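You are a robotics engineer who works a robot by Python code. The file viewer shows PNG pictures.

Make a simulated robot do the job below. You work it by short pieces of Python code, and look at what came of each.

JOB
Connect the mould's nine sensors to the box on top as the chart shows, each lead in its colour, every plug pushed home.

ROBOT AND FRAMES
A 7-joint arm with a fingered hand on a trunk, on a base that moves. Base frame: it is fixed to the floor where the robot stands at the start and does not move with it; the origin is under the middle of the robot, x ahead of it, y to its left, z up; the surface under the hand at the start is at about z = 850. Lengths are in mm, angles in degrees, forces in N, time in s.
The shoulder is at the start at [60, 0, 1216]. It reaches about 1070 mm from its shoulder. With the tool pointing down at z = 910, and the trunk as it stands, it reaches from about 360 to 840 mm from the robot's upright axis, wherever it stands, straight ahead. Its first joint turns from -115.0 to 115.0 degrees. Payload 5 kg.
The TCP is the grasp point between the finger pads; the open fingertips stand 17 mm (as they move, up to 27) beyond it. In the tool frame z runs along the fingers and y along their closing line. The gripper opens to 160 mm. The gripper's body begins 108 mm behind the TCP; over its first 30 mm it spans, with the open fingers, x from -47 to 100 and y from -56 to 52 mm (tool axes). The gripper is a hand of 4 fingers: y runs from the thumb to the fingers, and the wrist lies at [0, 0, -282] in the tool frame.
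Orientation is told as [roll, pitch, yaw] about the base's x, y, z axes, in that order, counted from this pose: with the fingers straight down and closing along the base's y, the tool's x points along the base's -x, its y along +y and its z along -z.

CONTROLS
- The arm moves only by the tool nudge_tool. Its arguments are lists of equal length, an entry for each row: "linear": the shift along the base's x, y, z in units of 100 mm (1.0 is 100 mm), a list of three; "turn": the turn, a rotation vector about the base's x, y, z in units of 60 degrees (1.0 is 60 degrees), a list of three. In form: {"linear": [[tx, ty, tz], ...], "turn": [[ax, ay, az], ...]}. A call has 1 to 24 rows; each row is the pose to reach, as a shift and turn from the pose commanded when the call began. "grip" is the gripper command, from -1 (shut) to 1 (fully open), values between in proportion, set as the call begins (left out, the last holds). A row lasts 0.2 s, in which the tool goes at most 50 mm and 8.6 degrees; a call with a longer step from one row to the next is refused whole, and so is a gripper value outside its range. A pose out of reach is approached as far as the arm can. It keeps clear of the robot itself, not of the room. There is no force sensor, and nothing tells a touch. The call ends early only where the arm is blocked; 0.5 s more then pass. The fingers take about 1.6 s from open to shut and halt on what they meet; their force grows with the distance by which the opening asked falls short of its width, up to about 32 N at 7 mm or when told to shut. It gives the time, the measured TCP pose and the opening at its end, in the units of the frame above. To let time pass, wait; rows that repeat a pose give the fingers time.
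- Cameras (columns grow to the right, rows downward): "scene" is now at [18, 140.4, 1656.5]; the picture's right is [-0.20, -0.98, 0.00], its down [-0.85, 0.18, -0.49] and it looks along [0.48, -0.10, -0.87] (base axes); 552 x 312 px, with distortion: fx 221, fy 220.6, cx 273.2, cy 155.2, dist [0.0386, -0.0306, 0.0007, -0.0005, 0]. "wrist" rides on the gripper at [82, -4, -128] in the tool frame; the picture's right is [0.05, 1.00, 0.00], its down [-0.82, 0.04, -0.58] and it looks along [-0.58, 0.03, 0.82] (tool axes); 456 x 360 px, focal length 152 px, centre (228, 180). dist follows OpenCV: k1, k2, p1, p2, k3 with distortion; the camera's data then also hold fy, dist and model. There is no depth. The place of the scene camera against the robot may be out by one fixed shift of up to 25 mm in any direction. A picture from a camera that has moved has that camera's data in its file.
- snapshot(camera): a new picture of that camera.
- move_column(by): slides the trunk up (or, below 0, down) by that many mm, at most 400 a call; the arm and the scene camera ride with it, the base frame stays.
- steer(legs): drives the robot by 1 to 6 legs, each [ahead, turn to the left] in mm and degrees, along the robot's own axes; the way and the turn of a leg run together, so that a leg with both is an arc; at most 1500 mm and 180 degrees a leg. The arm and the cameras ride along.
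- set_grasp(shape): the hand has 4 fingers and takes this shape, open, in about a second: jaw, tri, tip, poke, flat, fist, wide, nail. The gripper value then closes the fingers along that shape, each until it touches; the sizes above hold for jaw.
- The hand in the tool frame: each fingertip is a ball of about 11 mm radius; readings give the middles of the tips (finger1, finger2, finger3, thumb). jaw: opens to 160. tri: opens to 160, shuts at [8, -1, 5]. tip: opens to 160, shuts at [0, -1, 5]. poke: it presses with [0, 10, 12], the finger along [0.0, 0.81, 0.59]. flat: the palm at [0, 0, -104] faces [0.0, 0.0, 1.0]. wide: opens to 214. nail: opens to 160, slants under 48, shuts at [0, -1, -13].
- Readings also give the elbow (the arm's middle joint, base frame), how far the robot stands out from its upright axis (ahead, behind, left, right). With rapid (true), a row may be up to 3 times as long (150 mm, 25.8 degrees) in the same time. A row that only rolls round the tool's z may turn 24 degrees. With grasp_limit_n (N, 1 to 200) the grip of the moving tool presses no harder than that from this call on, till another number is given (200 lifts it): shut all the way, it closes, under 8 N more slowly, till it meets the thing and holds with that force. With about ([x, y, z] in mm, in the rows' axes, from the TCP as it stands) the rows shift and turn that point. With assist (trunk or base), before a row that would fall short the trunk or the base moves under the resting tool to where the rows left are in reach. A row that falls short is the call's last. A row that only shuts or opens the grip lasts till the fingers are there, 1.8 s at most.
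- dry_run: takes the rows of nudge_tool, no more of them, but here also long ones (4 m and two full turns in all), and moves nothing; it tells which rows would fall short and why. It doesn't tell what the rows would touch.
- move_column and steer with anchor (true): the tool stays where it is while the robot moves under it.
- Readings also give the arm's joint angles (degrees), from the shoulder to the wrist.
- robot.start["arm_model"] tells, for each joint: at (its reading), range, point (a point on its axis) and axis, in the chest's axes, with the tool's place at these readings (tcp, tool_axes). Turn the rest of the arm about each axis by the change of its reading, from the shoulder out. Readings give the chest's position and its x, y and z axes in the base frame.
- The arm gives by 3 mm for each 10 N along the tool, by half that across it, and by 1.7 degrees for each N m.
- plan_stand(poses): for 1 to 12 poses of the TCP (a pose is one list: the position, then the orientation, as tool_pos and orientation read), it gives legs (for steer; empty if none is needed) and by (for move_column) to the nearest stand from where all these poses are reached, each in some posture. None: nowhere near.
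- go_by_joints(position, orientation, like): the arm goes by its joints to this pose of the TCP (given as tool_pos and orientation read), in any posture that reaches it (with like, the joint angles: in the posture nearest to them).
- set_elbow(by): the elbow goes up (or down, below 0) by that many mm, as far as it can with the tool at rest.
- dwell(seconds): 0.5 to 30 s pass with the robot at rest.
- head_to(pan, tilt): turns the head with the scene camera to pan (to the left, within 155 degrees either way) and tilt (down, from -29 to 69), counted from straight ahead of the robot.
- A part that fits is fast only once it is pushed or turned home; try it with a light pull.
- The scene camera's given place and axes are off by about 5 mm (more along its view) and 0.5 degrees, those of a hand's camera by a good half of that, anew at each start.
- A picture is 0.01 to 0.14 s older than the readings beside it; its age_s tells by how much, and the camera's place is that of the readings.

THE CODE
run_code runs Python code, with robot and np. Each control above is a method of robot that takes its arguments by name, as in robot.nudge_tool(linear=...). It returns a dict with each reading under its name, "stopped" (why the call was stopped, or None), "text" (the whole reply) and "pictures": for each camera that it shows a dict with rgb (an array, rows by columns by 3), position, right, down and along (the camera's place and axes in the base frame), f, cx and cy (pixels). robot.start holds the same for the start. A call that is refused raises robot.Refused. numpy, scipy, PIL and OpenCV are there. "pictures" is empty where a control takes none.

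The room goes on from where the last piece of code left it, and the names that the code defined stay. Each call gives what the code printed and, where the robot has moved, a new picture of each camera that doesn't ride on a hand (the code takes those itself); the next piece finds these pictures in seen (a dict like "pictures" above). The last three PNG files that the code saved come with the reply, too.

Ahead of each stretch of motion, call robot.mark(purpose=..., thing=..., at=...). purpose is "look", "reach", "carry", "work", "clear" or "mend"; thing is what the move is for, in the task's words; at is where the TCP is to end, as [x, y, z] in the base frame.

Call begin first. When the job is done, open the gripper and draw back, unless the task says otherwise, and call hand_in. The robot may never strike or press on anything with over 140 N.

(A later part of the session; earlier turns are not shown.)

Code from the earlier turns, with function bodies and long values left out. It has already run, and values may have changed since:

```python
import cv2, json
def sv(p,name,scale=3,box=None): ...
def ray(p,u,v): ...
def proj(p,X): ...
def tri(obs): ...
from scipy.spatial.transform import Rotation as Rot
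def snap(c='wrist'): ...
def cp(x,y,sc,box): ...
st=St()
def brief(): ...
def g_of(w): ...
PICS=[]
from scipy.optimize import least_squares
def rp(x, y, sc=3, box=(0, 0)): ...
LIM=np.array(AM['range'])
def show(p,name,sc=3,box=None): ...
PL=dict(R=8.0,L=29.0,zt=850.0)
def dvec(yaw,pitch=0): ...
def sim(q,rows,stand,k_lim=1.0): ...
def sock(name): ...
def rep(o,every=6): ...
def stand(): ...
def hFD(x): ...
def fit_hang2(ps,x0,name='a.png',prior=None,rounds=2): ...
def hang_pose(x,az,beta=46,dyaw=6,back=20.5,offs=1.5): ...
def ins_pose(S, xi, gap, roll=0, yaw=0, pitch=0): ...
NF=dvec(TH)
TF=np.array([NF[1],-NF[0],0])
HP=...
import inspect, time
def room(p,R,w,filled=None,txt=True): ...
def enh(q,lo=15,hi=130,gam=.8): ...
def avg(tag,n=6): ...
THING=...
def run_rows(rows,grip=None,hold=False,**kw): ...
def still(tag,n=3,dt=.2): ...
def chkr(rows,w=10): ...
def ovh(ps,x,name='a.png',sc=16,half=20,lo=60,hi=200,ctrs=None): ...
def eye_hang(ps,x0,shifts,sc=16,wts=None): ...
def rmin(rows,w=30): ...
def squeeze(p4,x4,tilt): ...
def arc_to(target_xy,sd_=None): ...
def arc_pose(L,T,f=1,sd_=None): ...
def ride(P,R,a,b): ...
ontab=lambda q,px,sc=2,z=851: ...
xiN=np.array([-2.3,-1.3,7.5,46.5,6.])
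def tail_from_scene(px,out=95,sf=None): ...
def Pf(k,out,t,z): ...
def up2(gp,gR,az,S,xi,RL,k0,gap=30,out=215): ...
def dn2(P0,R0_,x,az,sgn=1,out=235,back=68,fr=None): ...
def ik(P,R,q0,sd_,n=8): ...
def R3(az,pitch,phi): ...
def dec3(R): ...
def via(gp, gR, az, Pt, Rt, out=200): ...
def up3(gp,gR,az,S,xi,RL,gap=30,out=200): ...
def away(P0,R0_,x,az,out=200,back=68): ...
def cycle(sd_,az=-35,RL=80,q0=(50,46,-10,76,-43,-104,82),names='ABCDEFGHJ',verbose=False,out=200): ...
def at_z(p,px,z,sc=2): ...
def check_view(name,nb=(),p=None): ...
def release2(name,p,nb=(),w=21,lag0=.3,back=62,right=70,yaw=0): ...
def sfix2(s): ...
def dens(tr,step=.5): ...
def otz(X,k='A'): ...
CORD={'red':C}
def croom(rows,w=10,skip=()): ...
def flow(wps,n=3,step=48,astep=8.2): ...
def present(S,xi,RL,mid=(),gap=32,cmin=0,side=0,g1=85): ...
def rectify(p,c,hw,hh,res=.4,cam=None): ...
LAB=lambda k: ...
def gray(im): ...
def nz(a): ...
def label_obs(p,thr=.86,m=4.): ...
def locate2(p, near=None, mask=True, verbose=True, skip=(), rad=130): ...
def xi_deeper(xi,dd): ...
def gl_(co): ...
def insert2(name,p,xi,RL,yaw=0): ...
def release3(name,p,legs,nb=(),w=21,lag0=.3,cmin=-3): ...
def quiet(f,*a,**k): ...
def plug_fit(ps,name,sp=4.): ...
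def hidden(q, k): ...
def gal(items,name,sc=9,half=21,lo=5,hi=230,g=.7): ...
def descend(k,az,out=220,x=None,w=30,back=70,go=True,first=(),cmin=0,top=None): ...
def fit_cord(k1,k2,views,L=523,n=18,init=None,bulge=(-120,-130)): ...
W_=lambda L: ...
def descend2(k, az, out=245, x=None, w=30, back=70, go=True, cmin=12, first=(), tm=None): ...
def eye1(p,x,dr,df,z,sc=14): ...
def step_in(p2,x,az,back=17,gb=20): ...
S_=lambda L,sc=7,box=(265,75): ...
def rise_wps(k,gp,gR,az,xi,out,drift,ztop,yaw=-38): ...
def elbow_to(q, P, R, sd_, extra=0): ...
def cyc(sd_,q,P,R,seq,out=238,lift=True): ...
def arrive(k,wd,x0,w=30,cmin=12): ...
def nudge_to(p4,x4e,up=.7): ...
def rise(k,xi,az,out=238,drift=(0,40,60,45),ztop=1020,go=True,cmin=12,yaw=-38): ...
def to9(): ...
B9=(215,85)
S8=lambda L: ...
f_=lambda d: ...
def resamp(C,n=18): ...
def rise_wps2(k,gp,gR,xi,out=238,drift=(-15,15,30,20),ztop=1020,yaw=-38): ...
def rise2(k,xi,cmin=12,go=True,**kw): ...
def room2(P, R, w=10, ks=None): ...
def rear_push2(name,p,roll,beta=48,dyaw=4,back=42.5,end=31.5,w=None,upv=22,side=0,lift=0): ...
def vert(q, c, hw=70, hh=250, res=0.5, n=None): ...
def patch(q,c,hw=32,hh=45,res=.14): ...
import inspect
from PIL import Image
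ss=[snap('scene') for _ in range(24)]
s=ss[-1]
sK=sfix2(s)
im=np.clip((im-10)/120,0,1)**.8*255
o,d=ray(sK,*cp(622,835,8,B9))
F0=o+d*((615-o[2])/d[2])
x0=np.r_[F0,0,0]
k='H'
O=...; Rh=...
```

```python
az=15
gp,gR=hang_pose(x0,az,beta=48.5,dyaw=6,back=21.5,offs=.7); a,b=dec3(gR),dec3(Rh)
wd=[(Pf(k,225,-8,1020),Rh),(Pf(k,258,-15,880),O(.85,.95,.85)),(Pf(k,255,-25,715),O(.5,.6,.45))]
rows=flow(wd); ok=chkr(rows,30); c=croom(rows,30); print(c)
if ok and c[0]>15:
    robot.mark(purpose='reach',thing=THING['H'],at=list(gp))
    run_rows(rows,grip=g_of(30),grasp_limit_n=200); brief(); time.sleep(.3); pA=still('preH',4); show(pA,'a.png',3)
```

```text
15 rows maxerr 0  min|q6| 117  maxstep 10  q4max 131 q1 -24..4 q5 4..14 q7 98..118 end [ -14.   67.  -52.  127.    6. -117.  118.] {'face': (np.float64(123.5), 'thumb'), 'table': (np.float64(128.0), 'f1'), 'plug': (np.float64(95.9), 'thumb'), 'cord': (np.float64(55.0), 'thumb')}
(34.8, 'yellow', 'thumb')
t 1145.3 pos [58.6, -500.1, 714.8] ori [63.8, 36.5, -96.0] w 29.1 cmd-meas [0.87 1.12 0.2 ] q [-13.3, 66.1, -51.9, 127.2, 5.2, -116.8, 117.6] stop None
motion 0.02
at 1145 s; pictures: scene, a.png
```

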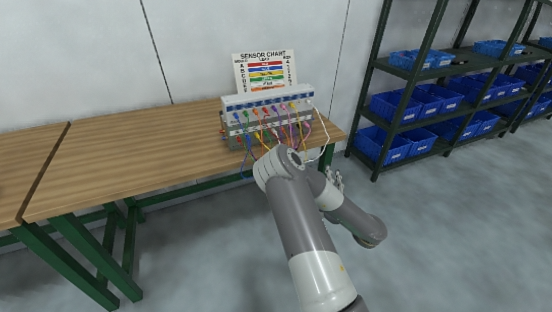

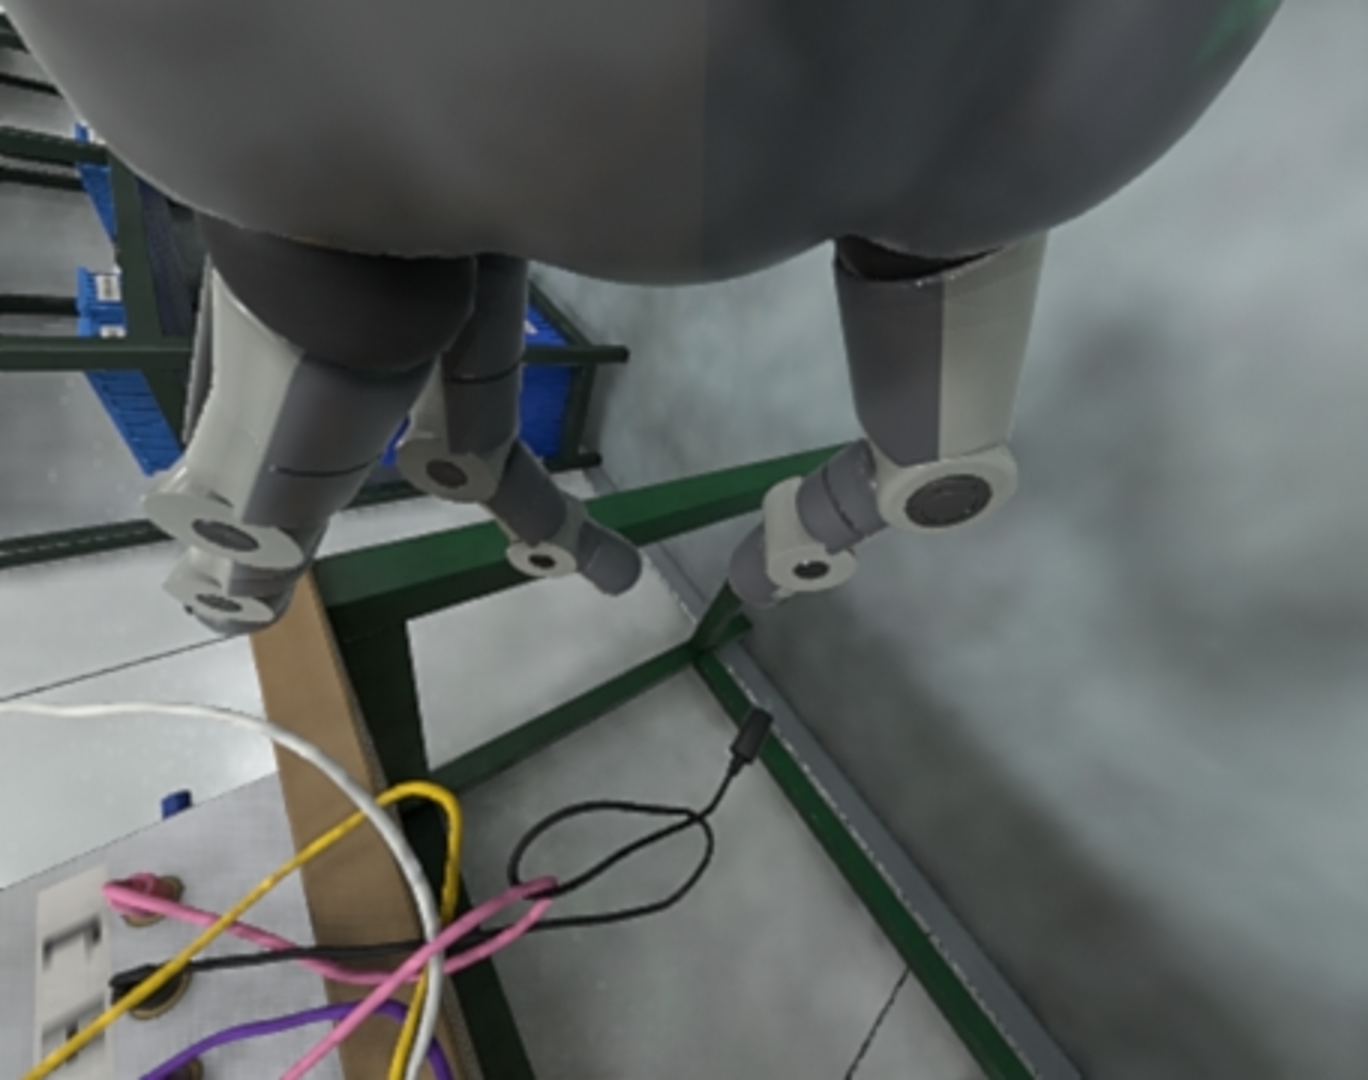

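```python
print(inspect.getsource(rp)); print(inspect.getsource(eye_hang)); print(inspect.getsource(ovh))
SB=(272,145)
def T2(w,s_,sc=18,B=SB): 
    X,e=tri([(pA['cam'],*rp(*w,3)),(sK,*cp(*s_,sc,B))]); return X,e
for n_,w,s_ in (('front',(763,712),(388,825)),('rear',(742,755),(345,740)),('pinkU',(553,885),(410,455)),('bightbot',(712,850),(310,665)),('top',(513,870),(430,420))):
    X,e=T2(w,s_); print(n_,X.round(0),otz(X,'H'),e)
show(dict(rgb=enh(pA,10,170)),'a.png',10,(160,225,270,320))
```

```text
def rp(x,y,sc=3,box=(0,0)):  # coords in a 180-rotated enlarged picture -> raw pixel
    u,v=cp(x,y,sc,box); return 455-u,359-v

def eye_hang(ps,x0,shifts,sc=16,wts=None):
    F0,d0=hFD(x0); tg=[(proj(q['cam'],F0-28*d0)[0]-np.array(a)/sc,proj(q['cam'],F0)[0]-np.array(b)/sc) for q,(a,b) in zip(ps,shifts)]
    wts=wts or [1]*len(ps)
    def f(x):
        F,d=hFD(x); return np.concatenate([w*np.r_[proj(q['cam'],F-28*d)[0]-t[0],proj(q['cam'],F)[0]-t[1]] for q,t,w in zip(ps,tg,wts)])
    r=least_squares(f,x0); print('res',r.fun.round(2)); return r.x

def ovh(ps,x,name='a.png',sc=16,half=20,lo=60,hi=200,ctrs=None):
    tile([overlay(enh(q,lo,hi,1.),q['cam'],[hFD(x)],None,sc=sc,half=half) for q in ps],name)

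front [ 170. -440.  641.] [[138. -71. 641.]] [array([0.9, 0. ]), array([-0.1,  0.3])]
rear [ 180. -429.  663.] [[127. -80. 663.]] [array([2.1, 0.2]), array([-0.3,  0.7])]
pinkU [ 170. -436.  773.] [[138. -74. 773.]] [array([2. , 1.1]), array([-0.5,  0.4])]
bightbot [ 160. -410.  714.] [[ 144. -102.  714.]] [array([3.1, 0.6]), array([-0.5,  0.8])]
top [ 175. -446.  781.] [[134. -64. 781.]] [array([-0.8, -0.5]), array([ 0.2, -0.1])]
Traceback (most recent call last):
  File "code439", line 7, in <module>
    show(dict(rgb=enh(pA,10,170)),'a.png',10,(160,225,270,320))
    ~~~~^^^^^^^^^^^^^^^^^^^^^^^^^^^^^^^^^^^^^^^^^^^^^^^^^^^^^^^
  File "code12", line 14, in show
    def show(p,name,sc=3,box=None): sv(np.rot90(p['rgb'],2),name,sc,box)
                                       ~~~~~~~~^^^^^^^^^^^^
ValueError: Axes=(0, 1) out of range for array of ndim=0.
at 1145 s; pictures: none, as the robot has not moved
```

```python
pA=avg('preH',10)
print(HP)
c0=np.array([175,-434.5,652]); 
for tl in ((-20,-20),(0,-25),(-30,-25),(20,-25)):
    x,r=fit_hang2([pA],np.r_[c0,tl],'c.png',prior=(np.r_[c0,tl].astype(float),np.array([30,30,30,30,30])))[:2]; print(x,otz(x[:3],'H'),round(r,2))
ovh([pA],x,lo=10,hi=170,half=22,sc=16)
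show(enh(pA,10,170),'b.png',10,(160,225,270,320))
```

```text
[[   0.   25.    5.   12.]
 [   0.  -27.    4.   13.]
 [  30.  123.  -13.   13.]
 [ -30.  123.  -13.   13.]
 [  30.   85.  -60.   16.]
 [ -30.   85.  -60.   16.]
 [   0.  -62.  -48.   18.]
 [   0.   55.  -50.   15.]
 [  91.   -2. -143.   22.]
 [ -52.    0. -143.   20.]
 [   0.    0. -140.   56.]
 [   0.    0. -220.   48.]
 [   0.    0. -282.   55.]]
[ 175.53 -431.65  649.54  -26.2   -27.21] [[132. -78. 650.]] 11.22
[ 173.38 -432.63  650.99  -18.82  -27.75] [[134. -77. 651.]] 11.44
[ 162.03 -434.31  657.12  -49.39  -40.01] [[145. -77. 657.]] 11.35
[ 173.43 -434.46  652.11   10.64  -26.45] [[134. -75. 652.]] 12.13
at 1145 s; pictures: c.png, a.png, b.png
```

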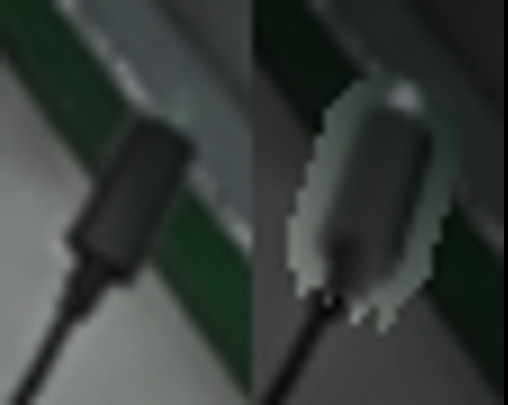

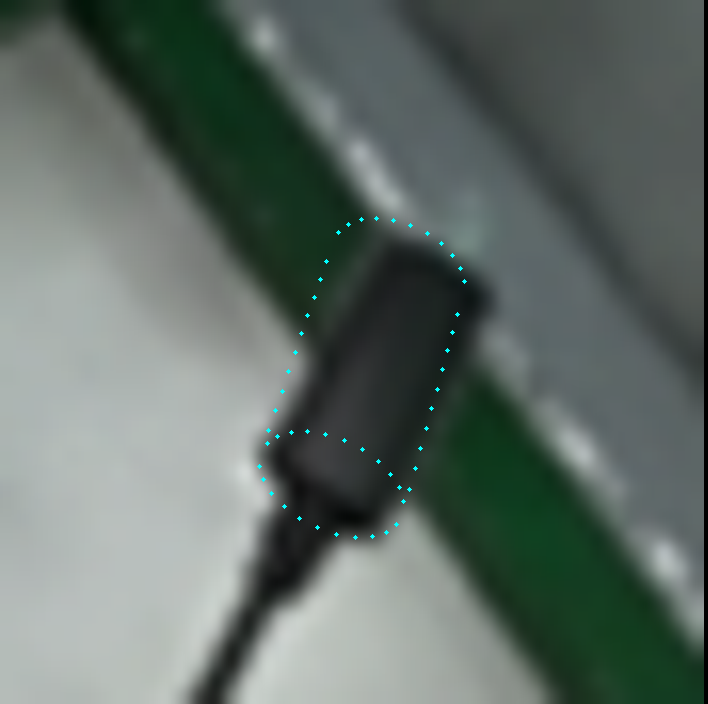

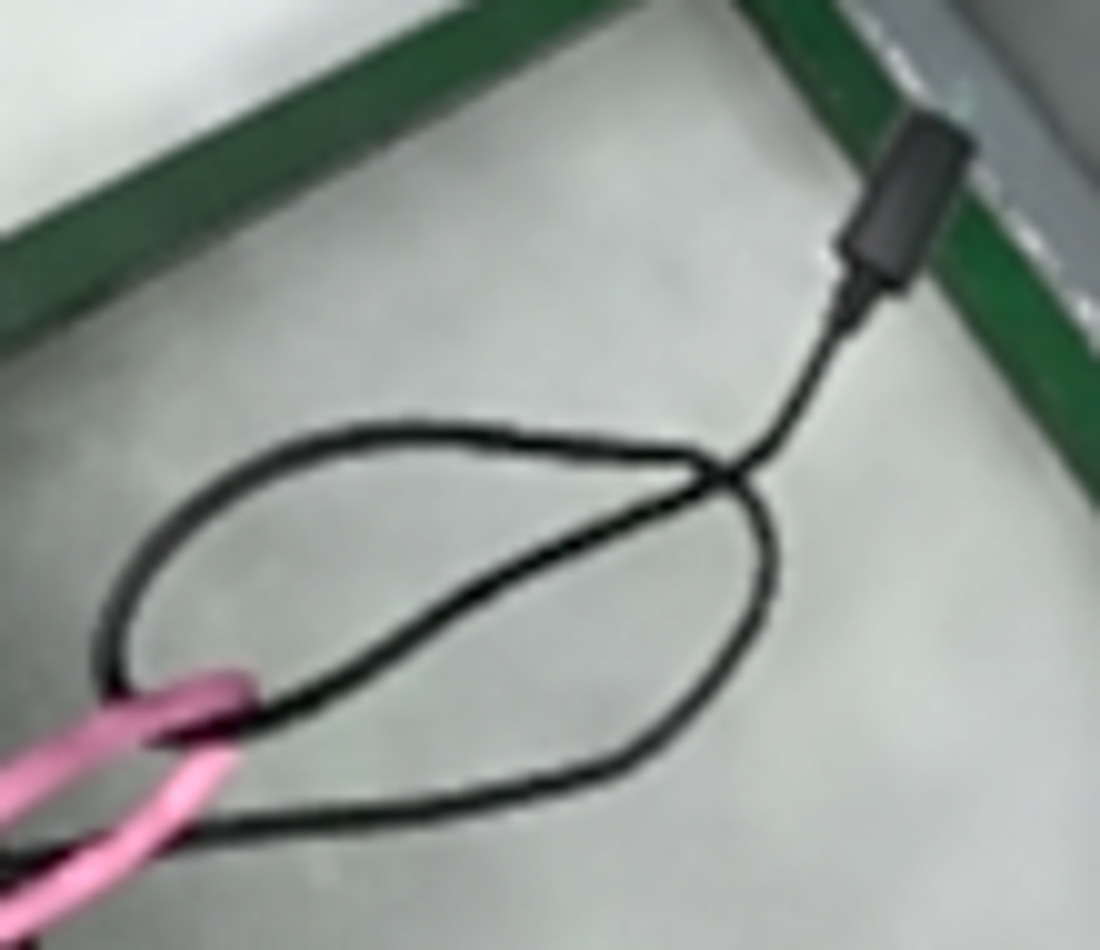

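```python
c_=proj(pA['cam'],hFD(x)[0]-14*hFD(x)[1])[0]
print(PL)
# corners picked in the 10x picture (box 160,225)
Wc=lambda u,v: np.array(rp(u,v,10,(160,225)))
fr=(Wc(912,108)+Wc(976,147))/2; re=(Wc(833,247)+Wc(903,295))/2; rl=Wc(842,325); kink=Wc(770,447)
sfr=np.array(cp(385,822,18,SB)); sre=np.array(cp(345,738,18,SB))
def f(y):
    F,d=hFD(y[:5]); cam=pA['cam']; D=F-14*d-cam['position']; u=np.cross(d,D); u/=np.linalg.norm(u)
    wdt=np.linalg.norm(proj(cam,F-14*d+7.4*u)[0]-proj(cam,F-14*d-7.4*u)[0])
    return np.r_[(proj(cam,F)[0]-fr)/.4,(proj(cam,F-28*d)[0]-re)/.4,(proj(cam,F-39*d)[0]-rl)/.8,(wdt-8.0)/.3,(proj(sK,F)[0]+y[5:]-sfr)/.4,(proj(sK,F-28*d)[0]+y[5:]-sre)/.4,y[5:]/.5]
r=least_squares(f,np.r_[175,-432,650,-25,-27,0,0]); xb=r.x[:5]; print(r.x.round(1),otz(xb[:3],'H'),r.fun.round(1)); print(np.sqrt(np.diag(np.linalg.inv(r.jac.T@r.jac))).round(1)); print(pA['cam']['position'])
ovh([pA],xb,lo=10,hi=170,half=22,sc=16)
```

```text
{'R': 7.4, 'L': 28, 'zt': 849.6}
[ 186.6 -432.2  642.   -18.2  -25.5    1.1   -0.3] [[121. -76. 642.]] [ 0.3  0.2 -0.1  0.6  0.6 -0.4  2.8 -0.5 -0.3 -1.3  0.8  2.3 -0.6]
[4.4 0.6 3.  7.4 2.6 0.4 0.3]
[ -57.29 -450.88  809.45]
at 1145 s; pictures: a.png
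```

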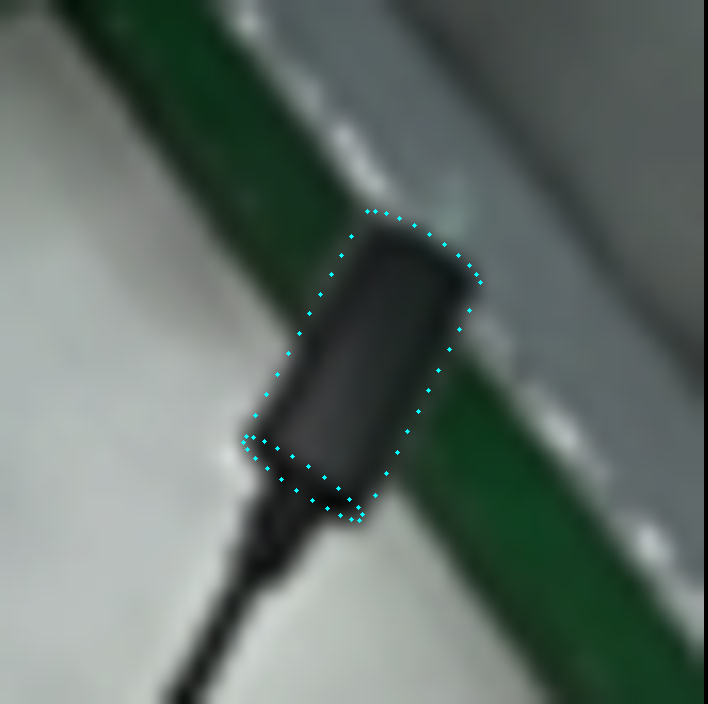

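```python
pC=[q for q in PICS if q['tag']=='check6'][-1]; W3=lambda L:[rp(*a,3) for a in L]
V={}
V['purple']=('G','5',[(sK,S8([(625,380),(643,420),(648,470),(630,530),(612,590),(600,635),(550,662),(500,690),(515,620),(530,540),(527,400),(520,280),(497,215)]),True),
 (pC['cam'],W_([(622,398),(700,420),(780,470),(850,520),(900,555)]),False),(pC['cam'],W_([(478,478),(510,540),(560,595),(640,670),(690,715)]),False),(pA['cam'],W3([(150,1078),(250,1030),(370,1010),(430,1040),(445,1078)]),False)])
V['orange']=('F','3',[(sK,S8([(560,385),(590,450),(585,540),(550,585),(440,605),(370,615),(325,660),(335,690),(365,660),(375,560),(378,400),(360,280),(340,240)]),True),
 (pC['cam'],W_([(620,450),(690,475),(750,520),(785,580),(790,660),(760,715)]),False),(pC['cam'],W_([(470,580),(520,650),(580,715)]),False)])
V['pink']=('J','6',[(sK,S8([(760,345),(755,385),(710,440),(650,495),(610,560),(598,635),(615,665),(645,680),(658,630),(640,560),(615,470),(603,330),(590,240),(562,190)]),True),
 (pC['cam'],W_([(485,435),(600,467),(750,497),(910,535)]),False),(pC['cam'],W_([(668,303),(740,385),(775,445),(830,485),(910,510)]),False),(pA['cam'],W3([(110,888),(200,915),(300,955),(400,980),(480,955),(540,915),(553,885),(500,900),(420,960),(350,1020),(285,1078)]),False)])
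for c,(k1,k2,v) in V.items():
    X,C=fit_cord(k1,k2,v); CORD[c]=C; print(c,otz(X,'H').astype(int).tolist())
for c in ('red','blue','green','yellow','white'): C=CORD[c]; print(c,otz(C[np.argsort(C[:,2])[[0,20,40]]],'H').astype(int).tolist())
im=np.array(Image.fromarray(sK['rgb']).crop((215,85,355,225)).resize((1120,1120),Image.BICUBIC))
for c,C in CORD.items():
    for a in (proj(sK,C[::4])-np.array(B9)+.5)*8: cv2.circle(im,(int(a[0]),int(a[1])),2,(0,255,255),-1)
Image.fromarray(im).save('a.png')
```

```text
rms 0.32
purple [[39, -40, 914], [60, -42, 892], [86, -48, 875], [96, -61, 848], [114, -76, 830], [138, -94, 819], [148, -122, 819], [158, -150, 819], [174, -171, 832], [186, -176, 859], [183, -166, 888], [169, -154, 911], [152, -147, 935], [135, -141, 959], [116, -134, 981], [95, -127, 1002], [68, -121, 1015], [39, -120, 1024]]
rms 0.3
orange [[39, -80, 914], [66, -77, 899], [89, -80, 878], [111, -95, 862], [124, -122, 854], [120, -153, 845], [119, -185, 847], [115, -216, 850], [128, -244, 849], [158, -253, 848], [174, -242, 871], [165, -230, 898], [147, -225, 923], [127, -216, 946], [112, -209, 971], [92, -202, 995], [68, -200, 1014], [39, -200, 1024]]
rms 0.5
pink [[39, 40, 914], [67, 30, 907], [83, 10, 889], [82, -16, 870], [81, -41, 851], [86, -62, 831], [96, -76, 807], [117, -85, 789], [139, -73, 774], [150, -69, 804], [128, -62, 822], [120, -72, 850], [106, -74, 885], [95, -77, 917], [87, -77, 948], [79, -77, 978], [65, -76, 1006], [39, -80, 1024]]
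red [[158, -191, 855], [153, -168, 856], [141, -134, 857]]
blue [[163, -253, 806], [172, -233, 810], [145, -283, 819]]
green [[152, -203, 799], [145, -192, 807], [169, -212, 825]]
yellow [[145, -32, 797], [148, -54, 804], [145, -74, 817]]
white [[154, -63, 815], [160, -42, 817], [138, -92, 824]]
at 1145 s; pictures: a.png
```

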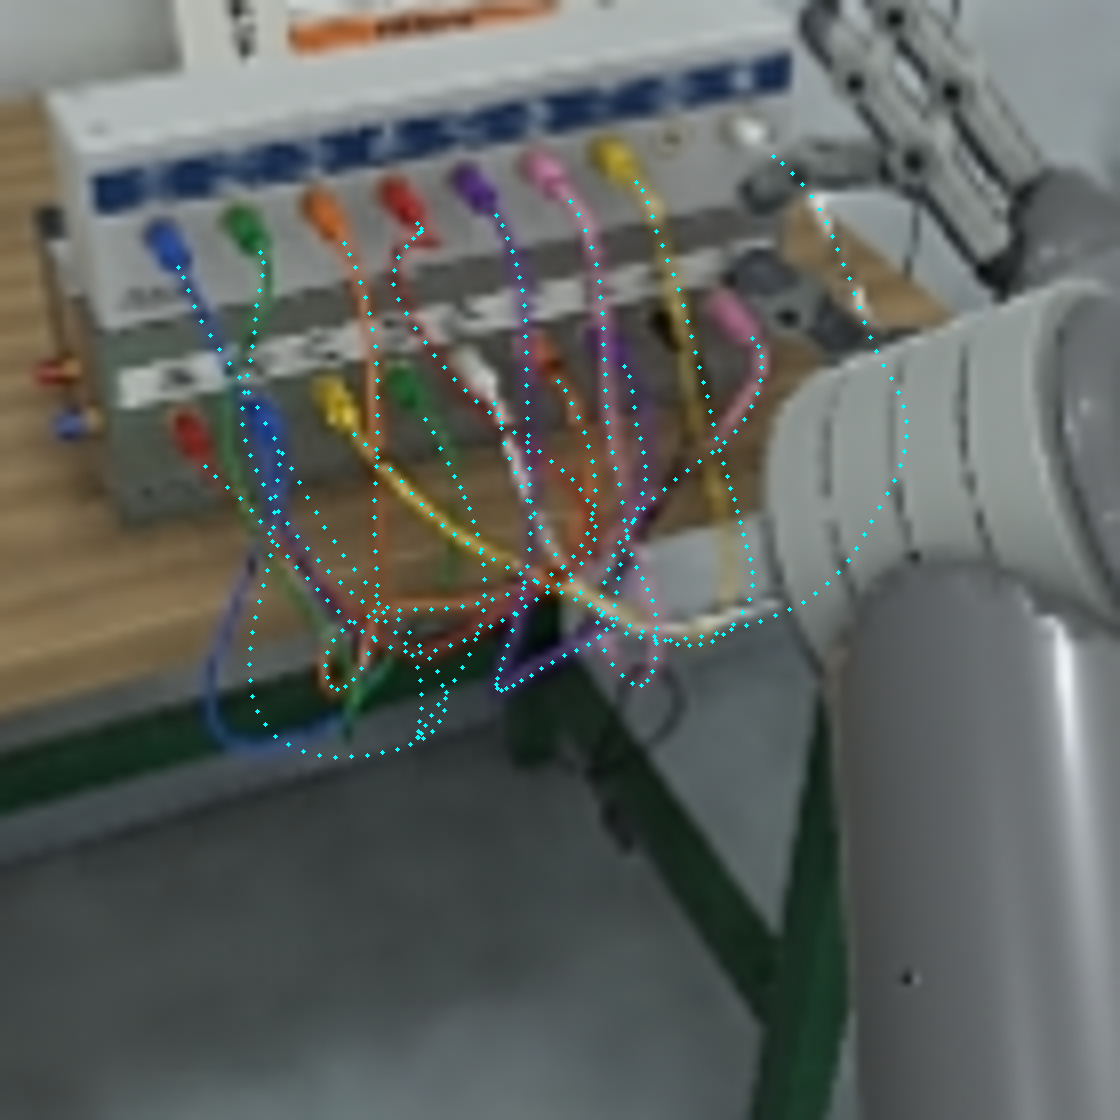

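```python
for beta in (48.5,56):
  for az in (-70,-55,-40,-25,-10,5,20):
    gp,gR=hang_pose(xb,az,beta=beta,dyaw=6,back=21,offs=.7)
    pre=gp-70*gR[:,2]*[1,1,0]/np.linalg.norm(gR[:2,2])+[0,0,-15]
    mid=Pf('H',240,otz(pre,'H')[0][1]*.7,660)
    rows=flow([(mid,Rot.from_matrix([st.cR,gR,gR]).mean().as_matrix()),(pre,gR),(gp,gR)])
    o=sim(st.r['joint angles'],rows,stand())
    print(beta,az,'tool',dec3(gR).round(0),'cam',otz(gp+gR@[91,-2,-143],'H')[0],'table',room(gp,gR,30,txt=False)['table'][0],croom([(gp,gR)],30),rep(o))
```

```text
48.5 -70 tool [-89.  26. -35.] cam [  56. -175.  779.] table -20.0 (28.1, 'blue', 'body') maxerr 0  min|q6| 39  maxstep 21  q4max 136 q1 -52..-15 q5 7..159 q7 27..117 end [-23.  77. -19.  57. 158. -86.  27.]
48.5 -55 tool [-80.  30. -41.] cam [  64. -176.  782.] table -3.8 (-5.8, 'blue', 'body') maxerr 0  min|q6| 16  maxstep 38  q4max 136 q1 -62..-15 q5 7..154 q7 12..117 end [-29.  71. -26.  71. 154. -65.  12.]
48.5 -40 tool [-71.  35. -46.] cam [  72. -176.  785.] table 1.0 (-23.1, 'blue', 'body') maxerr 0  min|q6| 2  maxstep 26  q4max 136 q1 -68..-15 q5 7..49 q7 89..117 end [-53.  96. -78.  82.  32.  48.  97.]
48.5 -25 tool [-63.  41. -51.] cam [  79. -174.  789.] table -2.6 (-34.8, 'blue', 'body') maxerr 0  min|q6| 1  maxstep 19  q4max 136 q1 -59..-16 q5 6..22 q7 99..117 end [-49.  78. -61.  90.  17.  28.  99.]
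48.5 -10 tool [-54.  47. -54.] cam [  85. -170.  793.] table -6.6 (-34.6, 'blue', 'body') maxerr 0  min|q6| 3  maxstep 18  q4max 135 q1 -52..-16 q5 -10..8 q7 108..119 end [-38.  63. -44.  95. -10.  16. 108.]
48.5 5 tool [-44.  54. -57.] cam [  90. -165.  797.] table -9.5 (-23.3, 'purple', 'body') maxerr 0  min|q6| 7  maxstep 19  q4max 134 q1 -49..-16 q5 -50..5 q7 118..136 end [-19.  51. -22.  97. -50.  15. 121.]
48.5 20 tool [-32.  61. -58.] cam [  94. -158.  802.] table -10.3 (-13.0, 'purple', 'body') maxerr 56  min|q6| 23  maxstep 22  q4max 132 q1 -48..-16 q5 -89..4 q7 118..172 end [-36.  63. -55.  98. -89. -32. 172.]
56 -70 tool [-94.  32. -37.] cam [  47. -155.  787.] table -47.7 (15.8, 'blue', 'body') maxerr 0  min|q6| 20  maxstep 29  q4max 136 q1 -60..-15 q5 7..163 q7 23..117 end [-18.  77. -13.  52. 162. -90.  24.]
56 -55 tool [-86.  36. -44.] cam [  51. -159.  787.] table -31.2 (-19.4, 'blue', 'body') maxerr 0  min|q6| 13  maxstep 27  q4max 136 q1 -70..-15 q5 7..55 q7 87..117 end [-46. 100. -85.  65.  23.  73. 105.]
56 -40 tool [-78.  40. -50.] cam [  55. -161.  788.] table -1.9 (-45.6, 'blue', 'body') maxerr 0  min|q6| 8  maxstep 20  q4max 136 q1 -63..-16 q5 6..32 q7 99..117 end [-47.  88. -71.  75.  18.  55. 101.]
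56 -25 tool [-71.  45. -56.] cam [  59. -162.  789.] table -2.9 (-33.2, 'orange', 'body') maxerr 0  min|q6| 3  maxstep 18  q4max 136 q1 -57..-16 q5 3..11 q7 102..117 end [-42.  74. -55.  82.   3.  39. 102.]
56 -10 tool [-64.  51. -62.] cam [  64. -163.  790.] table -4.4 (-47.8, 'orange', 'body') maxerr 0  min|q6| 5  maxstep 19  q4max 135 q1 -52..-16 q5 -20..7 q7 106..122 end [-31.  61. -37.  87. -20.  31. 106.]
56 5 tool [-56.  57. -67.] cam [  68. -162.  792.] table -6.4 (-38.9, 'blue', 'body') maxerr 0  min|q6| 6  maxstep 23  q4max 134 q1 -50..-12 q5 -54..5 q7 108..140 end [-12.  52. -12.  89. -50.  32. 108.]
56 20 tool [-46.  64. -71.] cam [  73. -161.  795.] table -8.9 (-34.0, 'purple', 'body') maxerr 121  min|q6| 21  maxstep 33  q4max 132 q1 -49..-17 q5 -92..4 q7 118..172 end [-42.  74. -67.  93. -90. -46. 172.]
at 1145 s; pictures: none, as the robot has not moved
```

```python
for beta in (20,28,35):
  for az in (-40,-25,-10,5,20,40,60):
    gp,gR=hang_pose(xb,az,beta=beta,dyaw=6,back=21,offs=.7)
    pre=gp-70*gR[:,2]*[1,1,0]/np.linalg.norm(gR[:2,2])+[0,0,-10]
    rows=flow([(pre,gR),(gp,gR)])
    o=sim(st.r['joint angles'],rows,stand())
    print(beta,az,'tool',dec3(gR).round(0),'cam',otz(gp+gR@[91,-2,-143],'H')[0],'table',room(gp,gR,30,txt=False)['table'][0],croom([(gp,gR)],30),rep(o))
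S8_=sock('8')
for beta in (20,28,35,48):
    xt=[-1.05,-0.12,4.75,beta,5.6]; P,R=ins_pose(S8_,xt,.6,88)
    o=sim([-2.6,60.2,-53.9,74.1,5.4,-134.3,113.8],[(P,R)]*6,stand())
    print(beta,room(P,R,10),room2(P,R,10,['7','9']),rep(o))
```

```text
20 -40 tool [-51.  14. -37.] cam [ 140. -216.  753.] table 56.2 (24.7, 'green', 'body') maxerr 0  min|q6| 53  maxstep 15  q4max 132 q1 -44..-15 q5 8..97 q7 58..117 end [-37.  72. -30.  97.  96. -53.  58.]
20 -25 tool [-40.  20. -38.] cam [ 157. -202.  766.] table 61.5 (9.3, 'green', 'body') maxerr 0  min|q6| 39  maxstep 11  q4max 132 q1 -47..-15 q5 7..68 q7 76..117 end [-42.  71. -40. 106.  66. -39.  76.]
20 -10 tool [-28.  27. -38.] cam [ 169. -184.  778.] table 67.2 (9.0, 'green', 'body') maxerr 0  min|q6| 40  maxstep 14  q4max 131 q1 -43..-16 q5 7..33 q7 101..117 end [-40.  68. -44. 112.  31. -40. 101.]
20 5 tool [-15.  34. -37.] cam [ 176. -161.  791.] table 63.6 (9.3, 'purple', 'body') maxerr 0  min|q6| 48  maxstep 14  q4max 130 q1 -39..-16 q5 1..10 q7 118..123 end [-37.  66. -49. 114.   1. -48. 123.]
20 20 tool [  0.  40. -32.] cam [ 177. -135.  803.] table 64.2 (4.1, 'purple', 'body') maxerr 0  min|q6| 64  maxstep 11  q4max 128 q1 -34..-16 q5 -20..5 q7 119..143 end [-33.  70. -56. 111. -20. -64. 143.]
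20 40 tool [ 27.  48. -21.] cam [166. -97. 815.] table 59.4 (0.2, 'purple', 'body') maxerr 0  min|q6| 87  maxstep 8  q4max 126 q1 -23..-15 q5 -35..3 q7 119..159 end [-23.  74. -61.  97. -35. -87. 159.]
20 60 tool [60. 50. -4.] cam [140. -62. 821.] table 33.6 (-18.5, 'pink', 'body') maxerr 0  min|q6| 103  maxstep 10  q4max 126 q1 -15..-6 q5 -50..2 q7 119..171 end [  -7.   75.  -55.   73.  -50. -103.  171.]
28 -40 tool [-56.  20. -39.] cam [ 121. -208.  765.] table 34.2 (20.6, 'green', 'body') maxerr 0  min|q6| 37  maxstep 20  q4max 132 q1 -53..-15 q5 7..112 q7 40..117 end [-42.  72. -37.  95. 111. -40.  40.]
28 -25 tool [-45.  26. -41.] cam [ 135. -197.  775.] table 38.0 (3.9, 'green', 'body') maxerr 0  min|q6| 10  maxstep 15  q4max 132 q1 -57..-16 q5 7..66 q7 75..117 end [-53.  80. -57. 103.  65. -10.  75.]
28 -10 tool [-34.  33. -41.] cam [ 146. -182.  786.] table 42.9 (-2.8, 'green', 'body') maxerr 0  min|q6| 23  maxstep 15  q4max 132 q1 -49..-16 q5 7..24 q7 104..117 end [-44.  68. -49. 109.  21. -23. 104.]
28 5 tool [-21.  40. -40.] cam [ 152. -164.  796.] table 46.9 (3.0, 'purple', 'body') maxerr 0  min|q6| 33  maxstep 15  q4max 131 q1 -44..-16 q5 -13..7 q7 118..127 end [-38.  64. -50. 111. -13. -33. 127.]
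28 20 tool [ -6.  47. -37.] cam [ 154. -143.  806.] table 47.8 (-12.2, 'purple', 'body') maxerr 0  min|q6| 53  maxstep 11  q4max 128 q1 -39..-16 q5 -34..5 q7 118..151 end [-36.  69. -59. 108. -34. -53. 151.]
28 40 tool [ 22.  55. -25.] cam [ 147. -111.  817.] table 40.2 (-21.9, 'purple', 'body') maxerr 0  min|q6| 80  maxstep 9  q4max 127 q1 -27..-15 q5 -44..3 q7 119..164 end [-27.  74. -65.  96. -44. -80. 164.]
28 60 tool [59. 58. -5.] cam [127. -82. 822.] table 20.1 (-31.4, 'white', 'body') maxerr 0  min|q6| 97  maxstep 10  q4max 126 q1 -18..-10 q5 -58..2 q7 119..172 end [-11.  74. -57.  73. -58. -97. 172.]
35 -40 tool [-61.  25. -41.] cam [ 104. -199.  774.] table 17.2 (20.6, 'blue', 'body') maxerr 0  min|q6| 16  maxstep 41  q4max 132 q1 -61..-15 q5 7..129 q7 20..117 end [-42.  71. -40.  91. 129. -37.  20.]
35 -25 tool [-51.  32. -43.] cam [ 116. -191.  782.] table 18.6 (12.9, 'green', 'body') maxerr 0  min|q6| 4  maxstep 17  q4max 132 q1 -61..-16 q5 7..45 q7 90..117 end [-55.  84. -63. 100.  44.   7.  90.]
35 -10 tool [-40.  38. -45.] cam [ 125. -180.  790.] table 22.2 (4.3, 'green', 'body') maxerr 0  min|q6| 9  maxstep 16  q4max 132 q1 -52..-16 q5 6..14 q7 108..118 end [-45.  67. -51. 105.   9.  -9. 108.]
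35 5 tool [-28.  45. -45.] cam [ 131. -166.  799.] table 25.7 (4.2, 'pink', 'f1B') maxerr 0  min|q6| 20  maxstep 15  q4max 131 q1 -46..-16 q5 -28..6 q7 118..131 end [-37.  61. -47. 107. -28. -20. 131.]
35 20 tool [-13.  52. -42.] cam [ 134. -149.  807.] table 27.4 (-8.2, 'pink', 'f1B') maxerr 0  min|q6| 44  maxstep 13  q4max 129 q1 -42..-16 q5 -50..4 q7 118..160 end [-37.  67. -59. 105. -50. -44. 160.]
35 40 tool [ 16.  61. -30.] cam [ 129. -124.  816.] table 22.9 (-17.8, 'pink', 'body') maxerr 0  min|q6| 73  maxstep 10  q4max 127 q1 -32..-16 q5 -55..3 q7 119..169 end [-29.  73. -65.  94. -55. -73. 169.]
35 60 tool [58. 65. -6.] cam [115. -99. 821.] table 8.3 (-37.6, 'yellow', 'body') maxerr 0  min|q6| 85  maxstep 11  q4max 126 q1 -21..-10 q5 -77..2 q7 119..172 end [-10.  68. -50.  73. -77. -85. 172.]
20 face 9.1 thumbK; table 104.7 thumbP; plug 13.7 thumbK; cord 19.9 thumbM; {'7': (22.7, 'f2'), '9': (13.7, 'thumbK')} maxerr 65  min|q6| 127  maxstep 16  q4max 26 q1 20..26 q5 4..6 q7 129..133 end [  26.   82.  -48.   10.    6. -130.  133.]
28 face 10.3 thumb; table 103.9 thumbP; plug 14.2 thumbK; cord 14.7 thumbP; {'7': (22.7, 'f2'), '9': (14.2, 'thumbK')} maxerr 42  min|q6| 124  maxstep 16  q4max 26 q1 20..26 q5 4..5 q7 128..130 end [  26.   83.  -50.   10.    5. -125.  130.]
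35 face 10.4 thumb; table 103.2 thumbP; plug 14.9 thumbK; cord 9.7 thumbP; {'7': (22.6, 'f2'), '9': (14.9, 'thumbK')} maxerr 22  min|q6| 120  maxstep 16  q4max 26 q1 20..27 q5 4..5 q7 127..127 end [  27.   83.  -52.   10.    5. -120.  127.]
48 face 10.5 thumb; table 102.1 thumbP; plug 16.6 thumbK; cord 4.7 thumbP; {'7': (22.7, 'f2'), '9': (16.6, 'thumbK')} maxerr 0  min|q6| 128  maxstep 0  q4max 50 q1 11..11 q5 6..6 q7 119..119 end [  11.   70.  -53.   50.    6. -128.  119.]
at 1145 s; pictures: none, as the robot has not moved
```

```python
BT=24; az=-16
def on_out(cam,uv,out):
    o,d=ray(cam,*uv); return o+d*(((sock('H')-out*NF-o)@NF)/(d@NF))
tr=[(0,870,120),(300,830,122),(620,770,124),(770,570,126),(700,460,128),(410,430,132),(200,520,134),(110,660,135),(170,740,135),(450,610,125),(730,475,112),(770,447,108)]
Xb=np.array([on_out(pA['cam'],Wc(u,v),o_) for u,v,o_ in tr]); print(otz(Xb,'H').astype(int).tolist())
CORD['black']=np.concatenate([np.linspace(a,b,12) for a,b in zip(Xb[:-1],Xb[1:])])
gp,gR=hang_pose(xb,az,beta=BT,dyaw=6,back=21,offs=.7); hz=np.r_[gR[:2,2],0]/np.linalg.norm(gR[:2,2])
pre=gp-65*hz+[0,0,-4]; print(dec3(gR).round(0),otz(pre,'H'),otz(gp,'H'))
Rm=Rot.from_matrix([st.cR,gR,gR]).mean().as_matrix()
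wd=[(Pf('H',225,-95,650),Rm),(pre,gR,30)]
rows=flow(wd); chkr(rows,30); print([croom([r_],30) for r_ in rows]); print(croom([(gp,gR)],30),room(gp,gR,30)); print(LIM)
```

```text
[[120, -74, 798], [122, -91, 769], [124, -110, 733], [126, -104, 702], [128, -88, 704], [132, -62, 739], [134, -56, 767], [135, -64, 782], [135, -75, 780], [125, -82, 743], [112, -92, 694], [108, -93, 683]]
[-36.  27. -40.] [[ 171. -125.  647.]] [[123. -81. 651.]]
9 rows maxerr 0  min|q6| 34  maxstep 14  q4max 133 q1 -51..-15 q5 7..50 q7 89..117 end [-51.  67. -44. 117.  50. -34.  89.] {'face': (np.float64(149.5), 'thumb'), 'table': (np.float64(99.4), 'body'), 'plug': (np.float64(196.3), 'body'), 'cord': (np.float64(133.2), 'body')}
[(42.3, 'white', 'f1'), (45.3, 'white', 'f1'), (52.3, 'white', 'f1'), (61.9, 'white', 'f1'), (71.4, 'white', 'f1'), (75.2, 'yellow', 'f1'), (51.1, 'blue', 'body'), (31.1, 'blue', 'body'), (22.1, 'blue', 'body')]
(0.0, 'green', 'body') face 101.6 thumb; table 52.9 body; plug 158.0 body; cord 95.6 body;
[[-112.  112.]
 [ -18.  155.]
 [-147.  147.]
 [   2.  147.]
 [-164.  164.]
 [-164.  164.]
 [-172.  172.]]
at 1145 s; pictures: none, as the robot has not moved
```

```python
for c in ('green','blue'):
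    u=np.linspace(0,1,len(CORD[c])); CORD[c]=CORD[c]-35*np.sin(np.pi*u)[:,None]**2*TF
print(croom([(gp,gR)],30))
robot.mark(purpose='reach',thing=THING['H'],at=list(gp))
run_rows(rows); brief(); time.sleep(.3); p2=still('preH2',6); show(p2,'b.png',3); ovh([p2],xb,lo=10,hi=170,half=26,sc=14)
```

```text
(16.8, 'green', 'body')
t 1147.5 pos [131.8, -389.0, 648.9] ori [51.4, 43.1, -154.1] w 29.2 cmd-meas [-0.9  -0.26 -1.45] q [-51.0, 67.2, -44.1, 117.5, 49.4, -33.3, 89.7] stop None
motion 0.06
at 1147 s; pictures: scene, b.png, a.png
```

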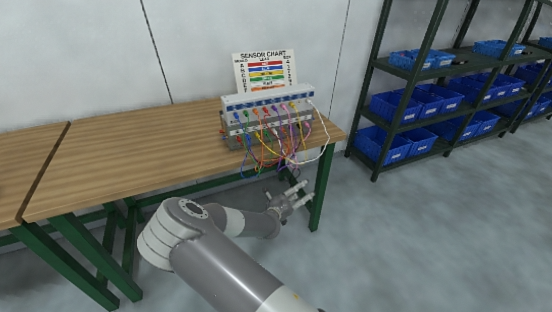

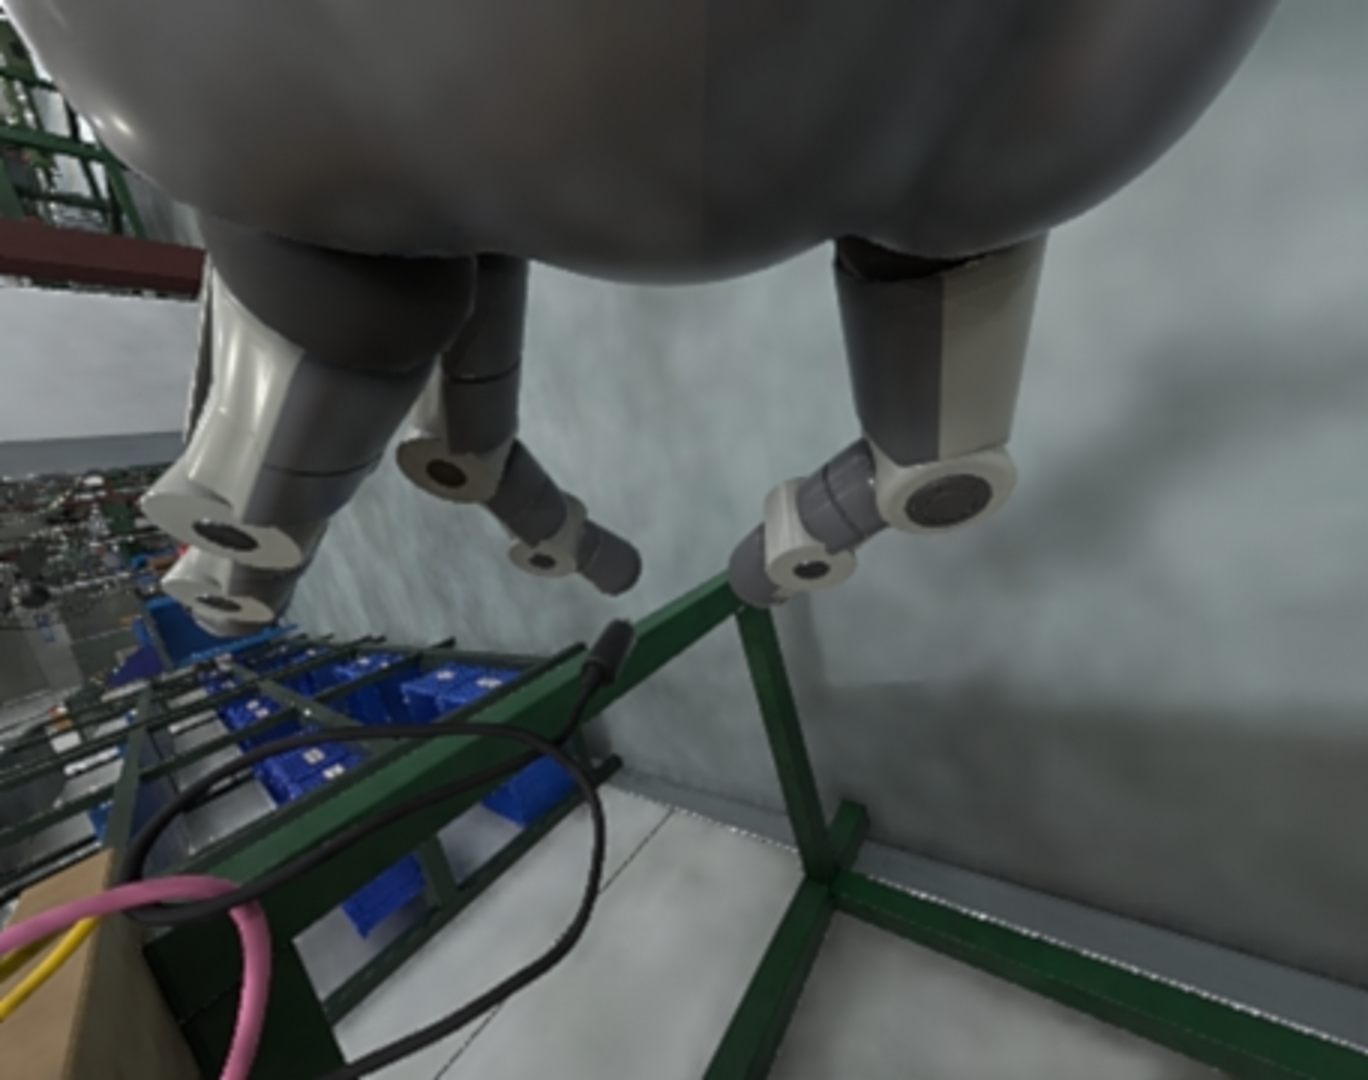

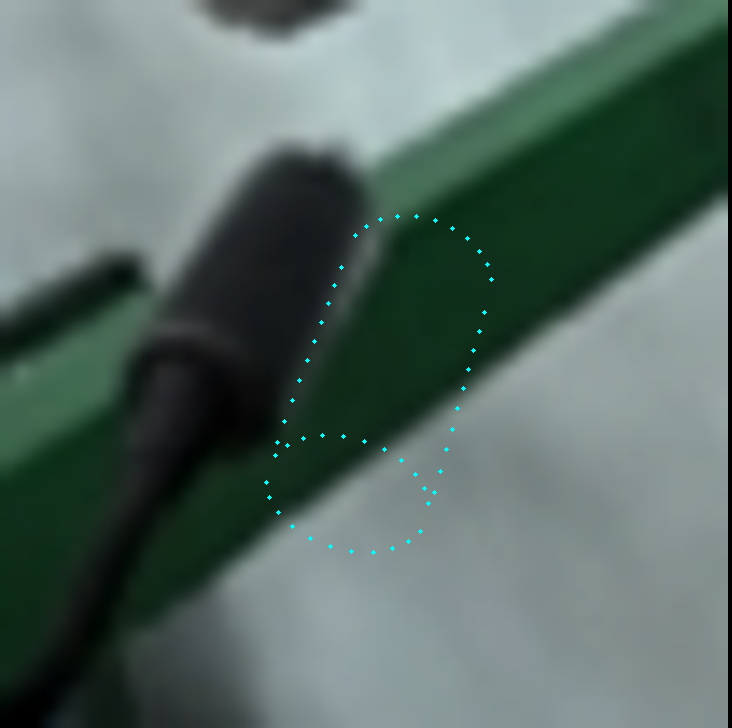

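```python
x2=eye_hang([pA,p2],xb,[((3,2),(2,4)),((-145,-105),(-120,-62))],sc=14); print(x2,otz(x2[:3],'H'))
ovh([pA,p2],x2,lo=10,hi=170,half=22,sc=16)
x2f,r=fit_hang2([pA,p2],x2,'c.png',prior=(x2,np.array([30,30,30,8,8])))[:2]; print(x2f,r); ovh([pA,p2],x2f,name='b.png',lo=10,hi=170,half=22,sc=16)
```

```text
res [ 0.5  -0.57  0.96  0.24 -0.03  0.26 -0.74  0.57]
[ 172.13 -433.41  653.17   -8.16  -25.28] [[135. -77. 653.]]
[ 172.53 -432.07  654.15   -9.51  -21.44] 10.009275206657602
at 1147 s; pictures: a.png, c.png, b.png
```

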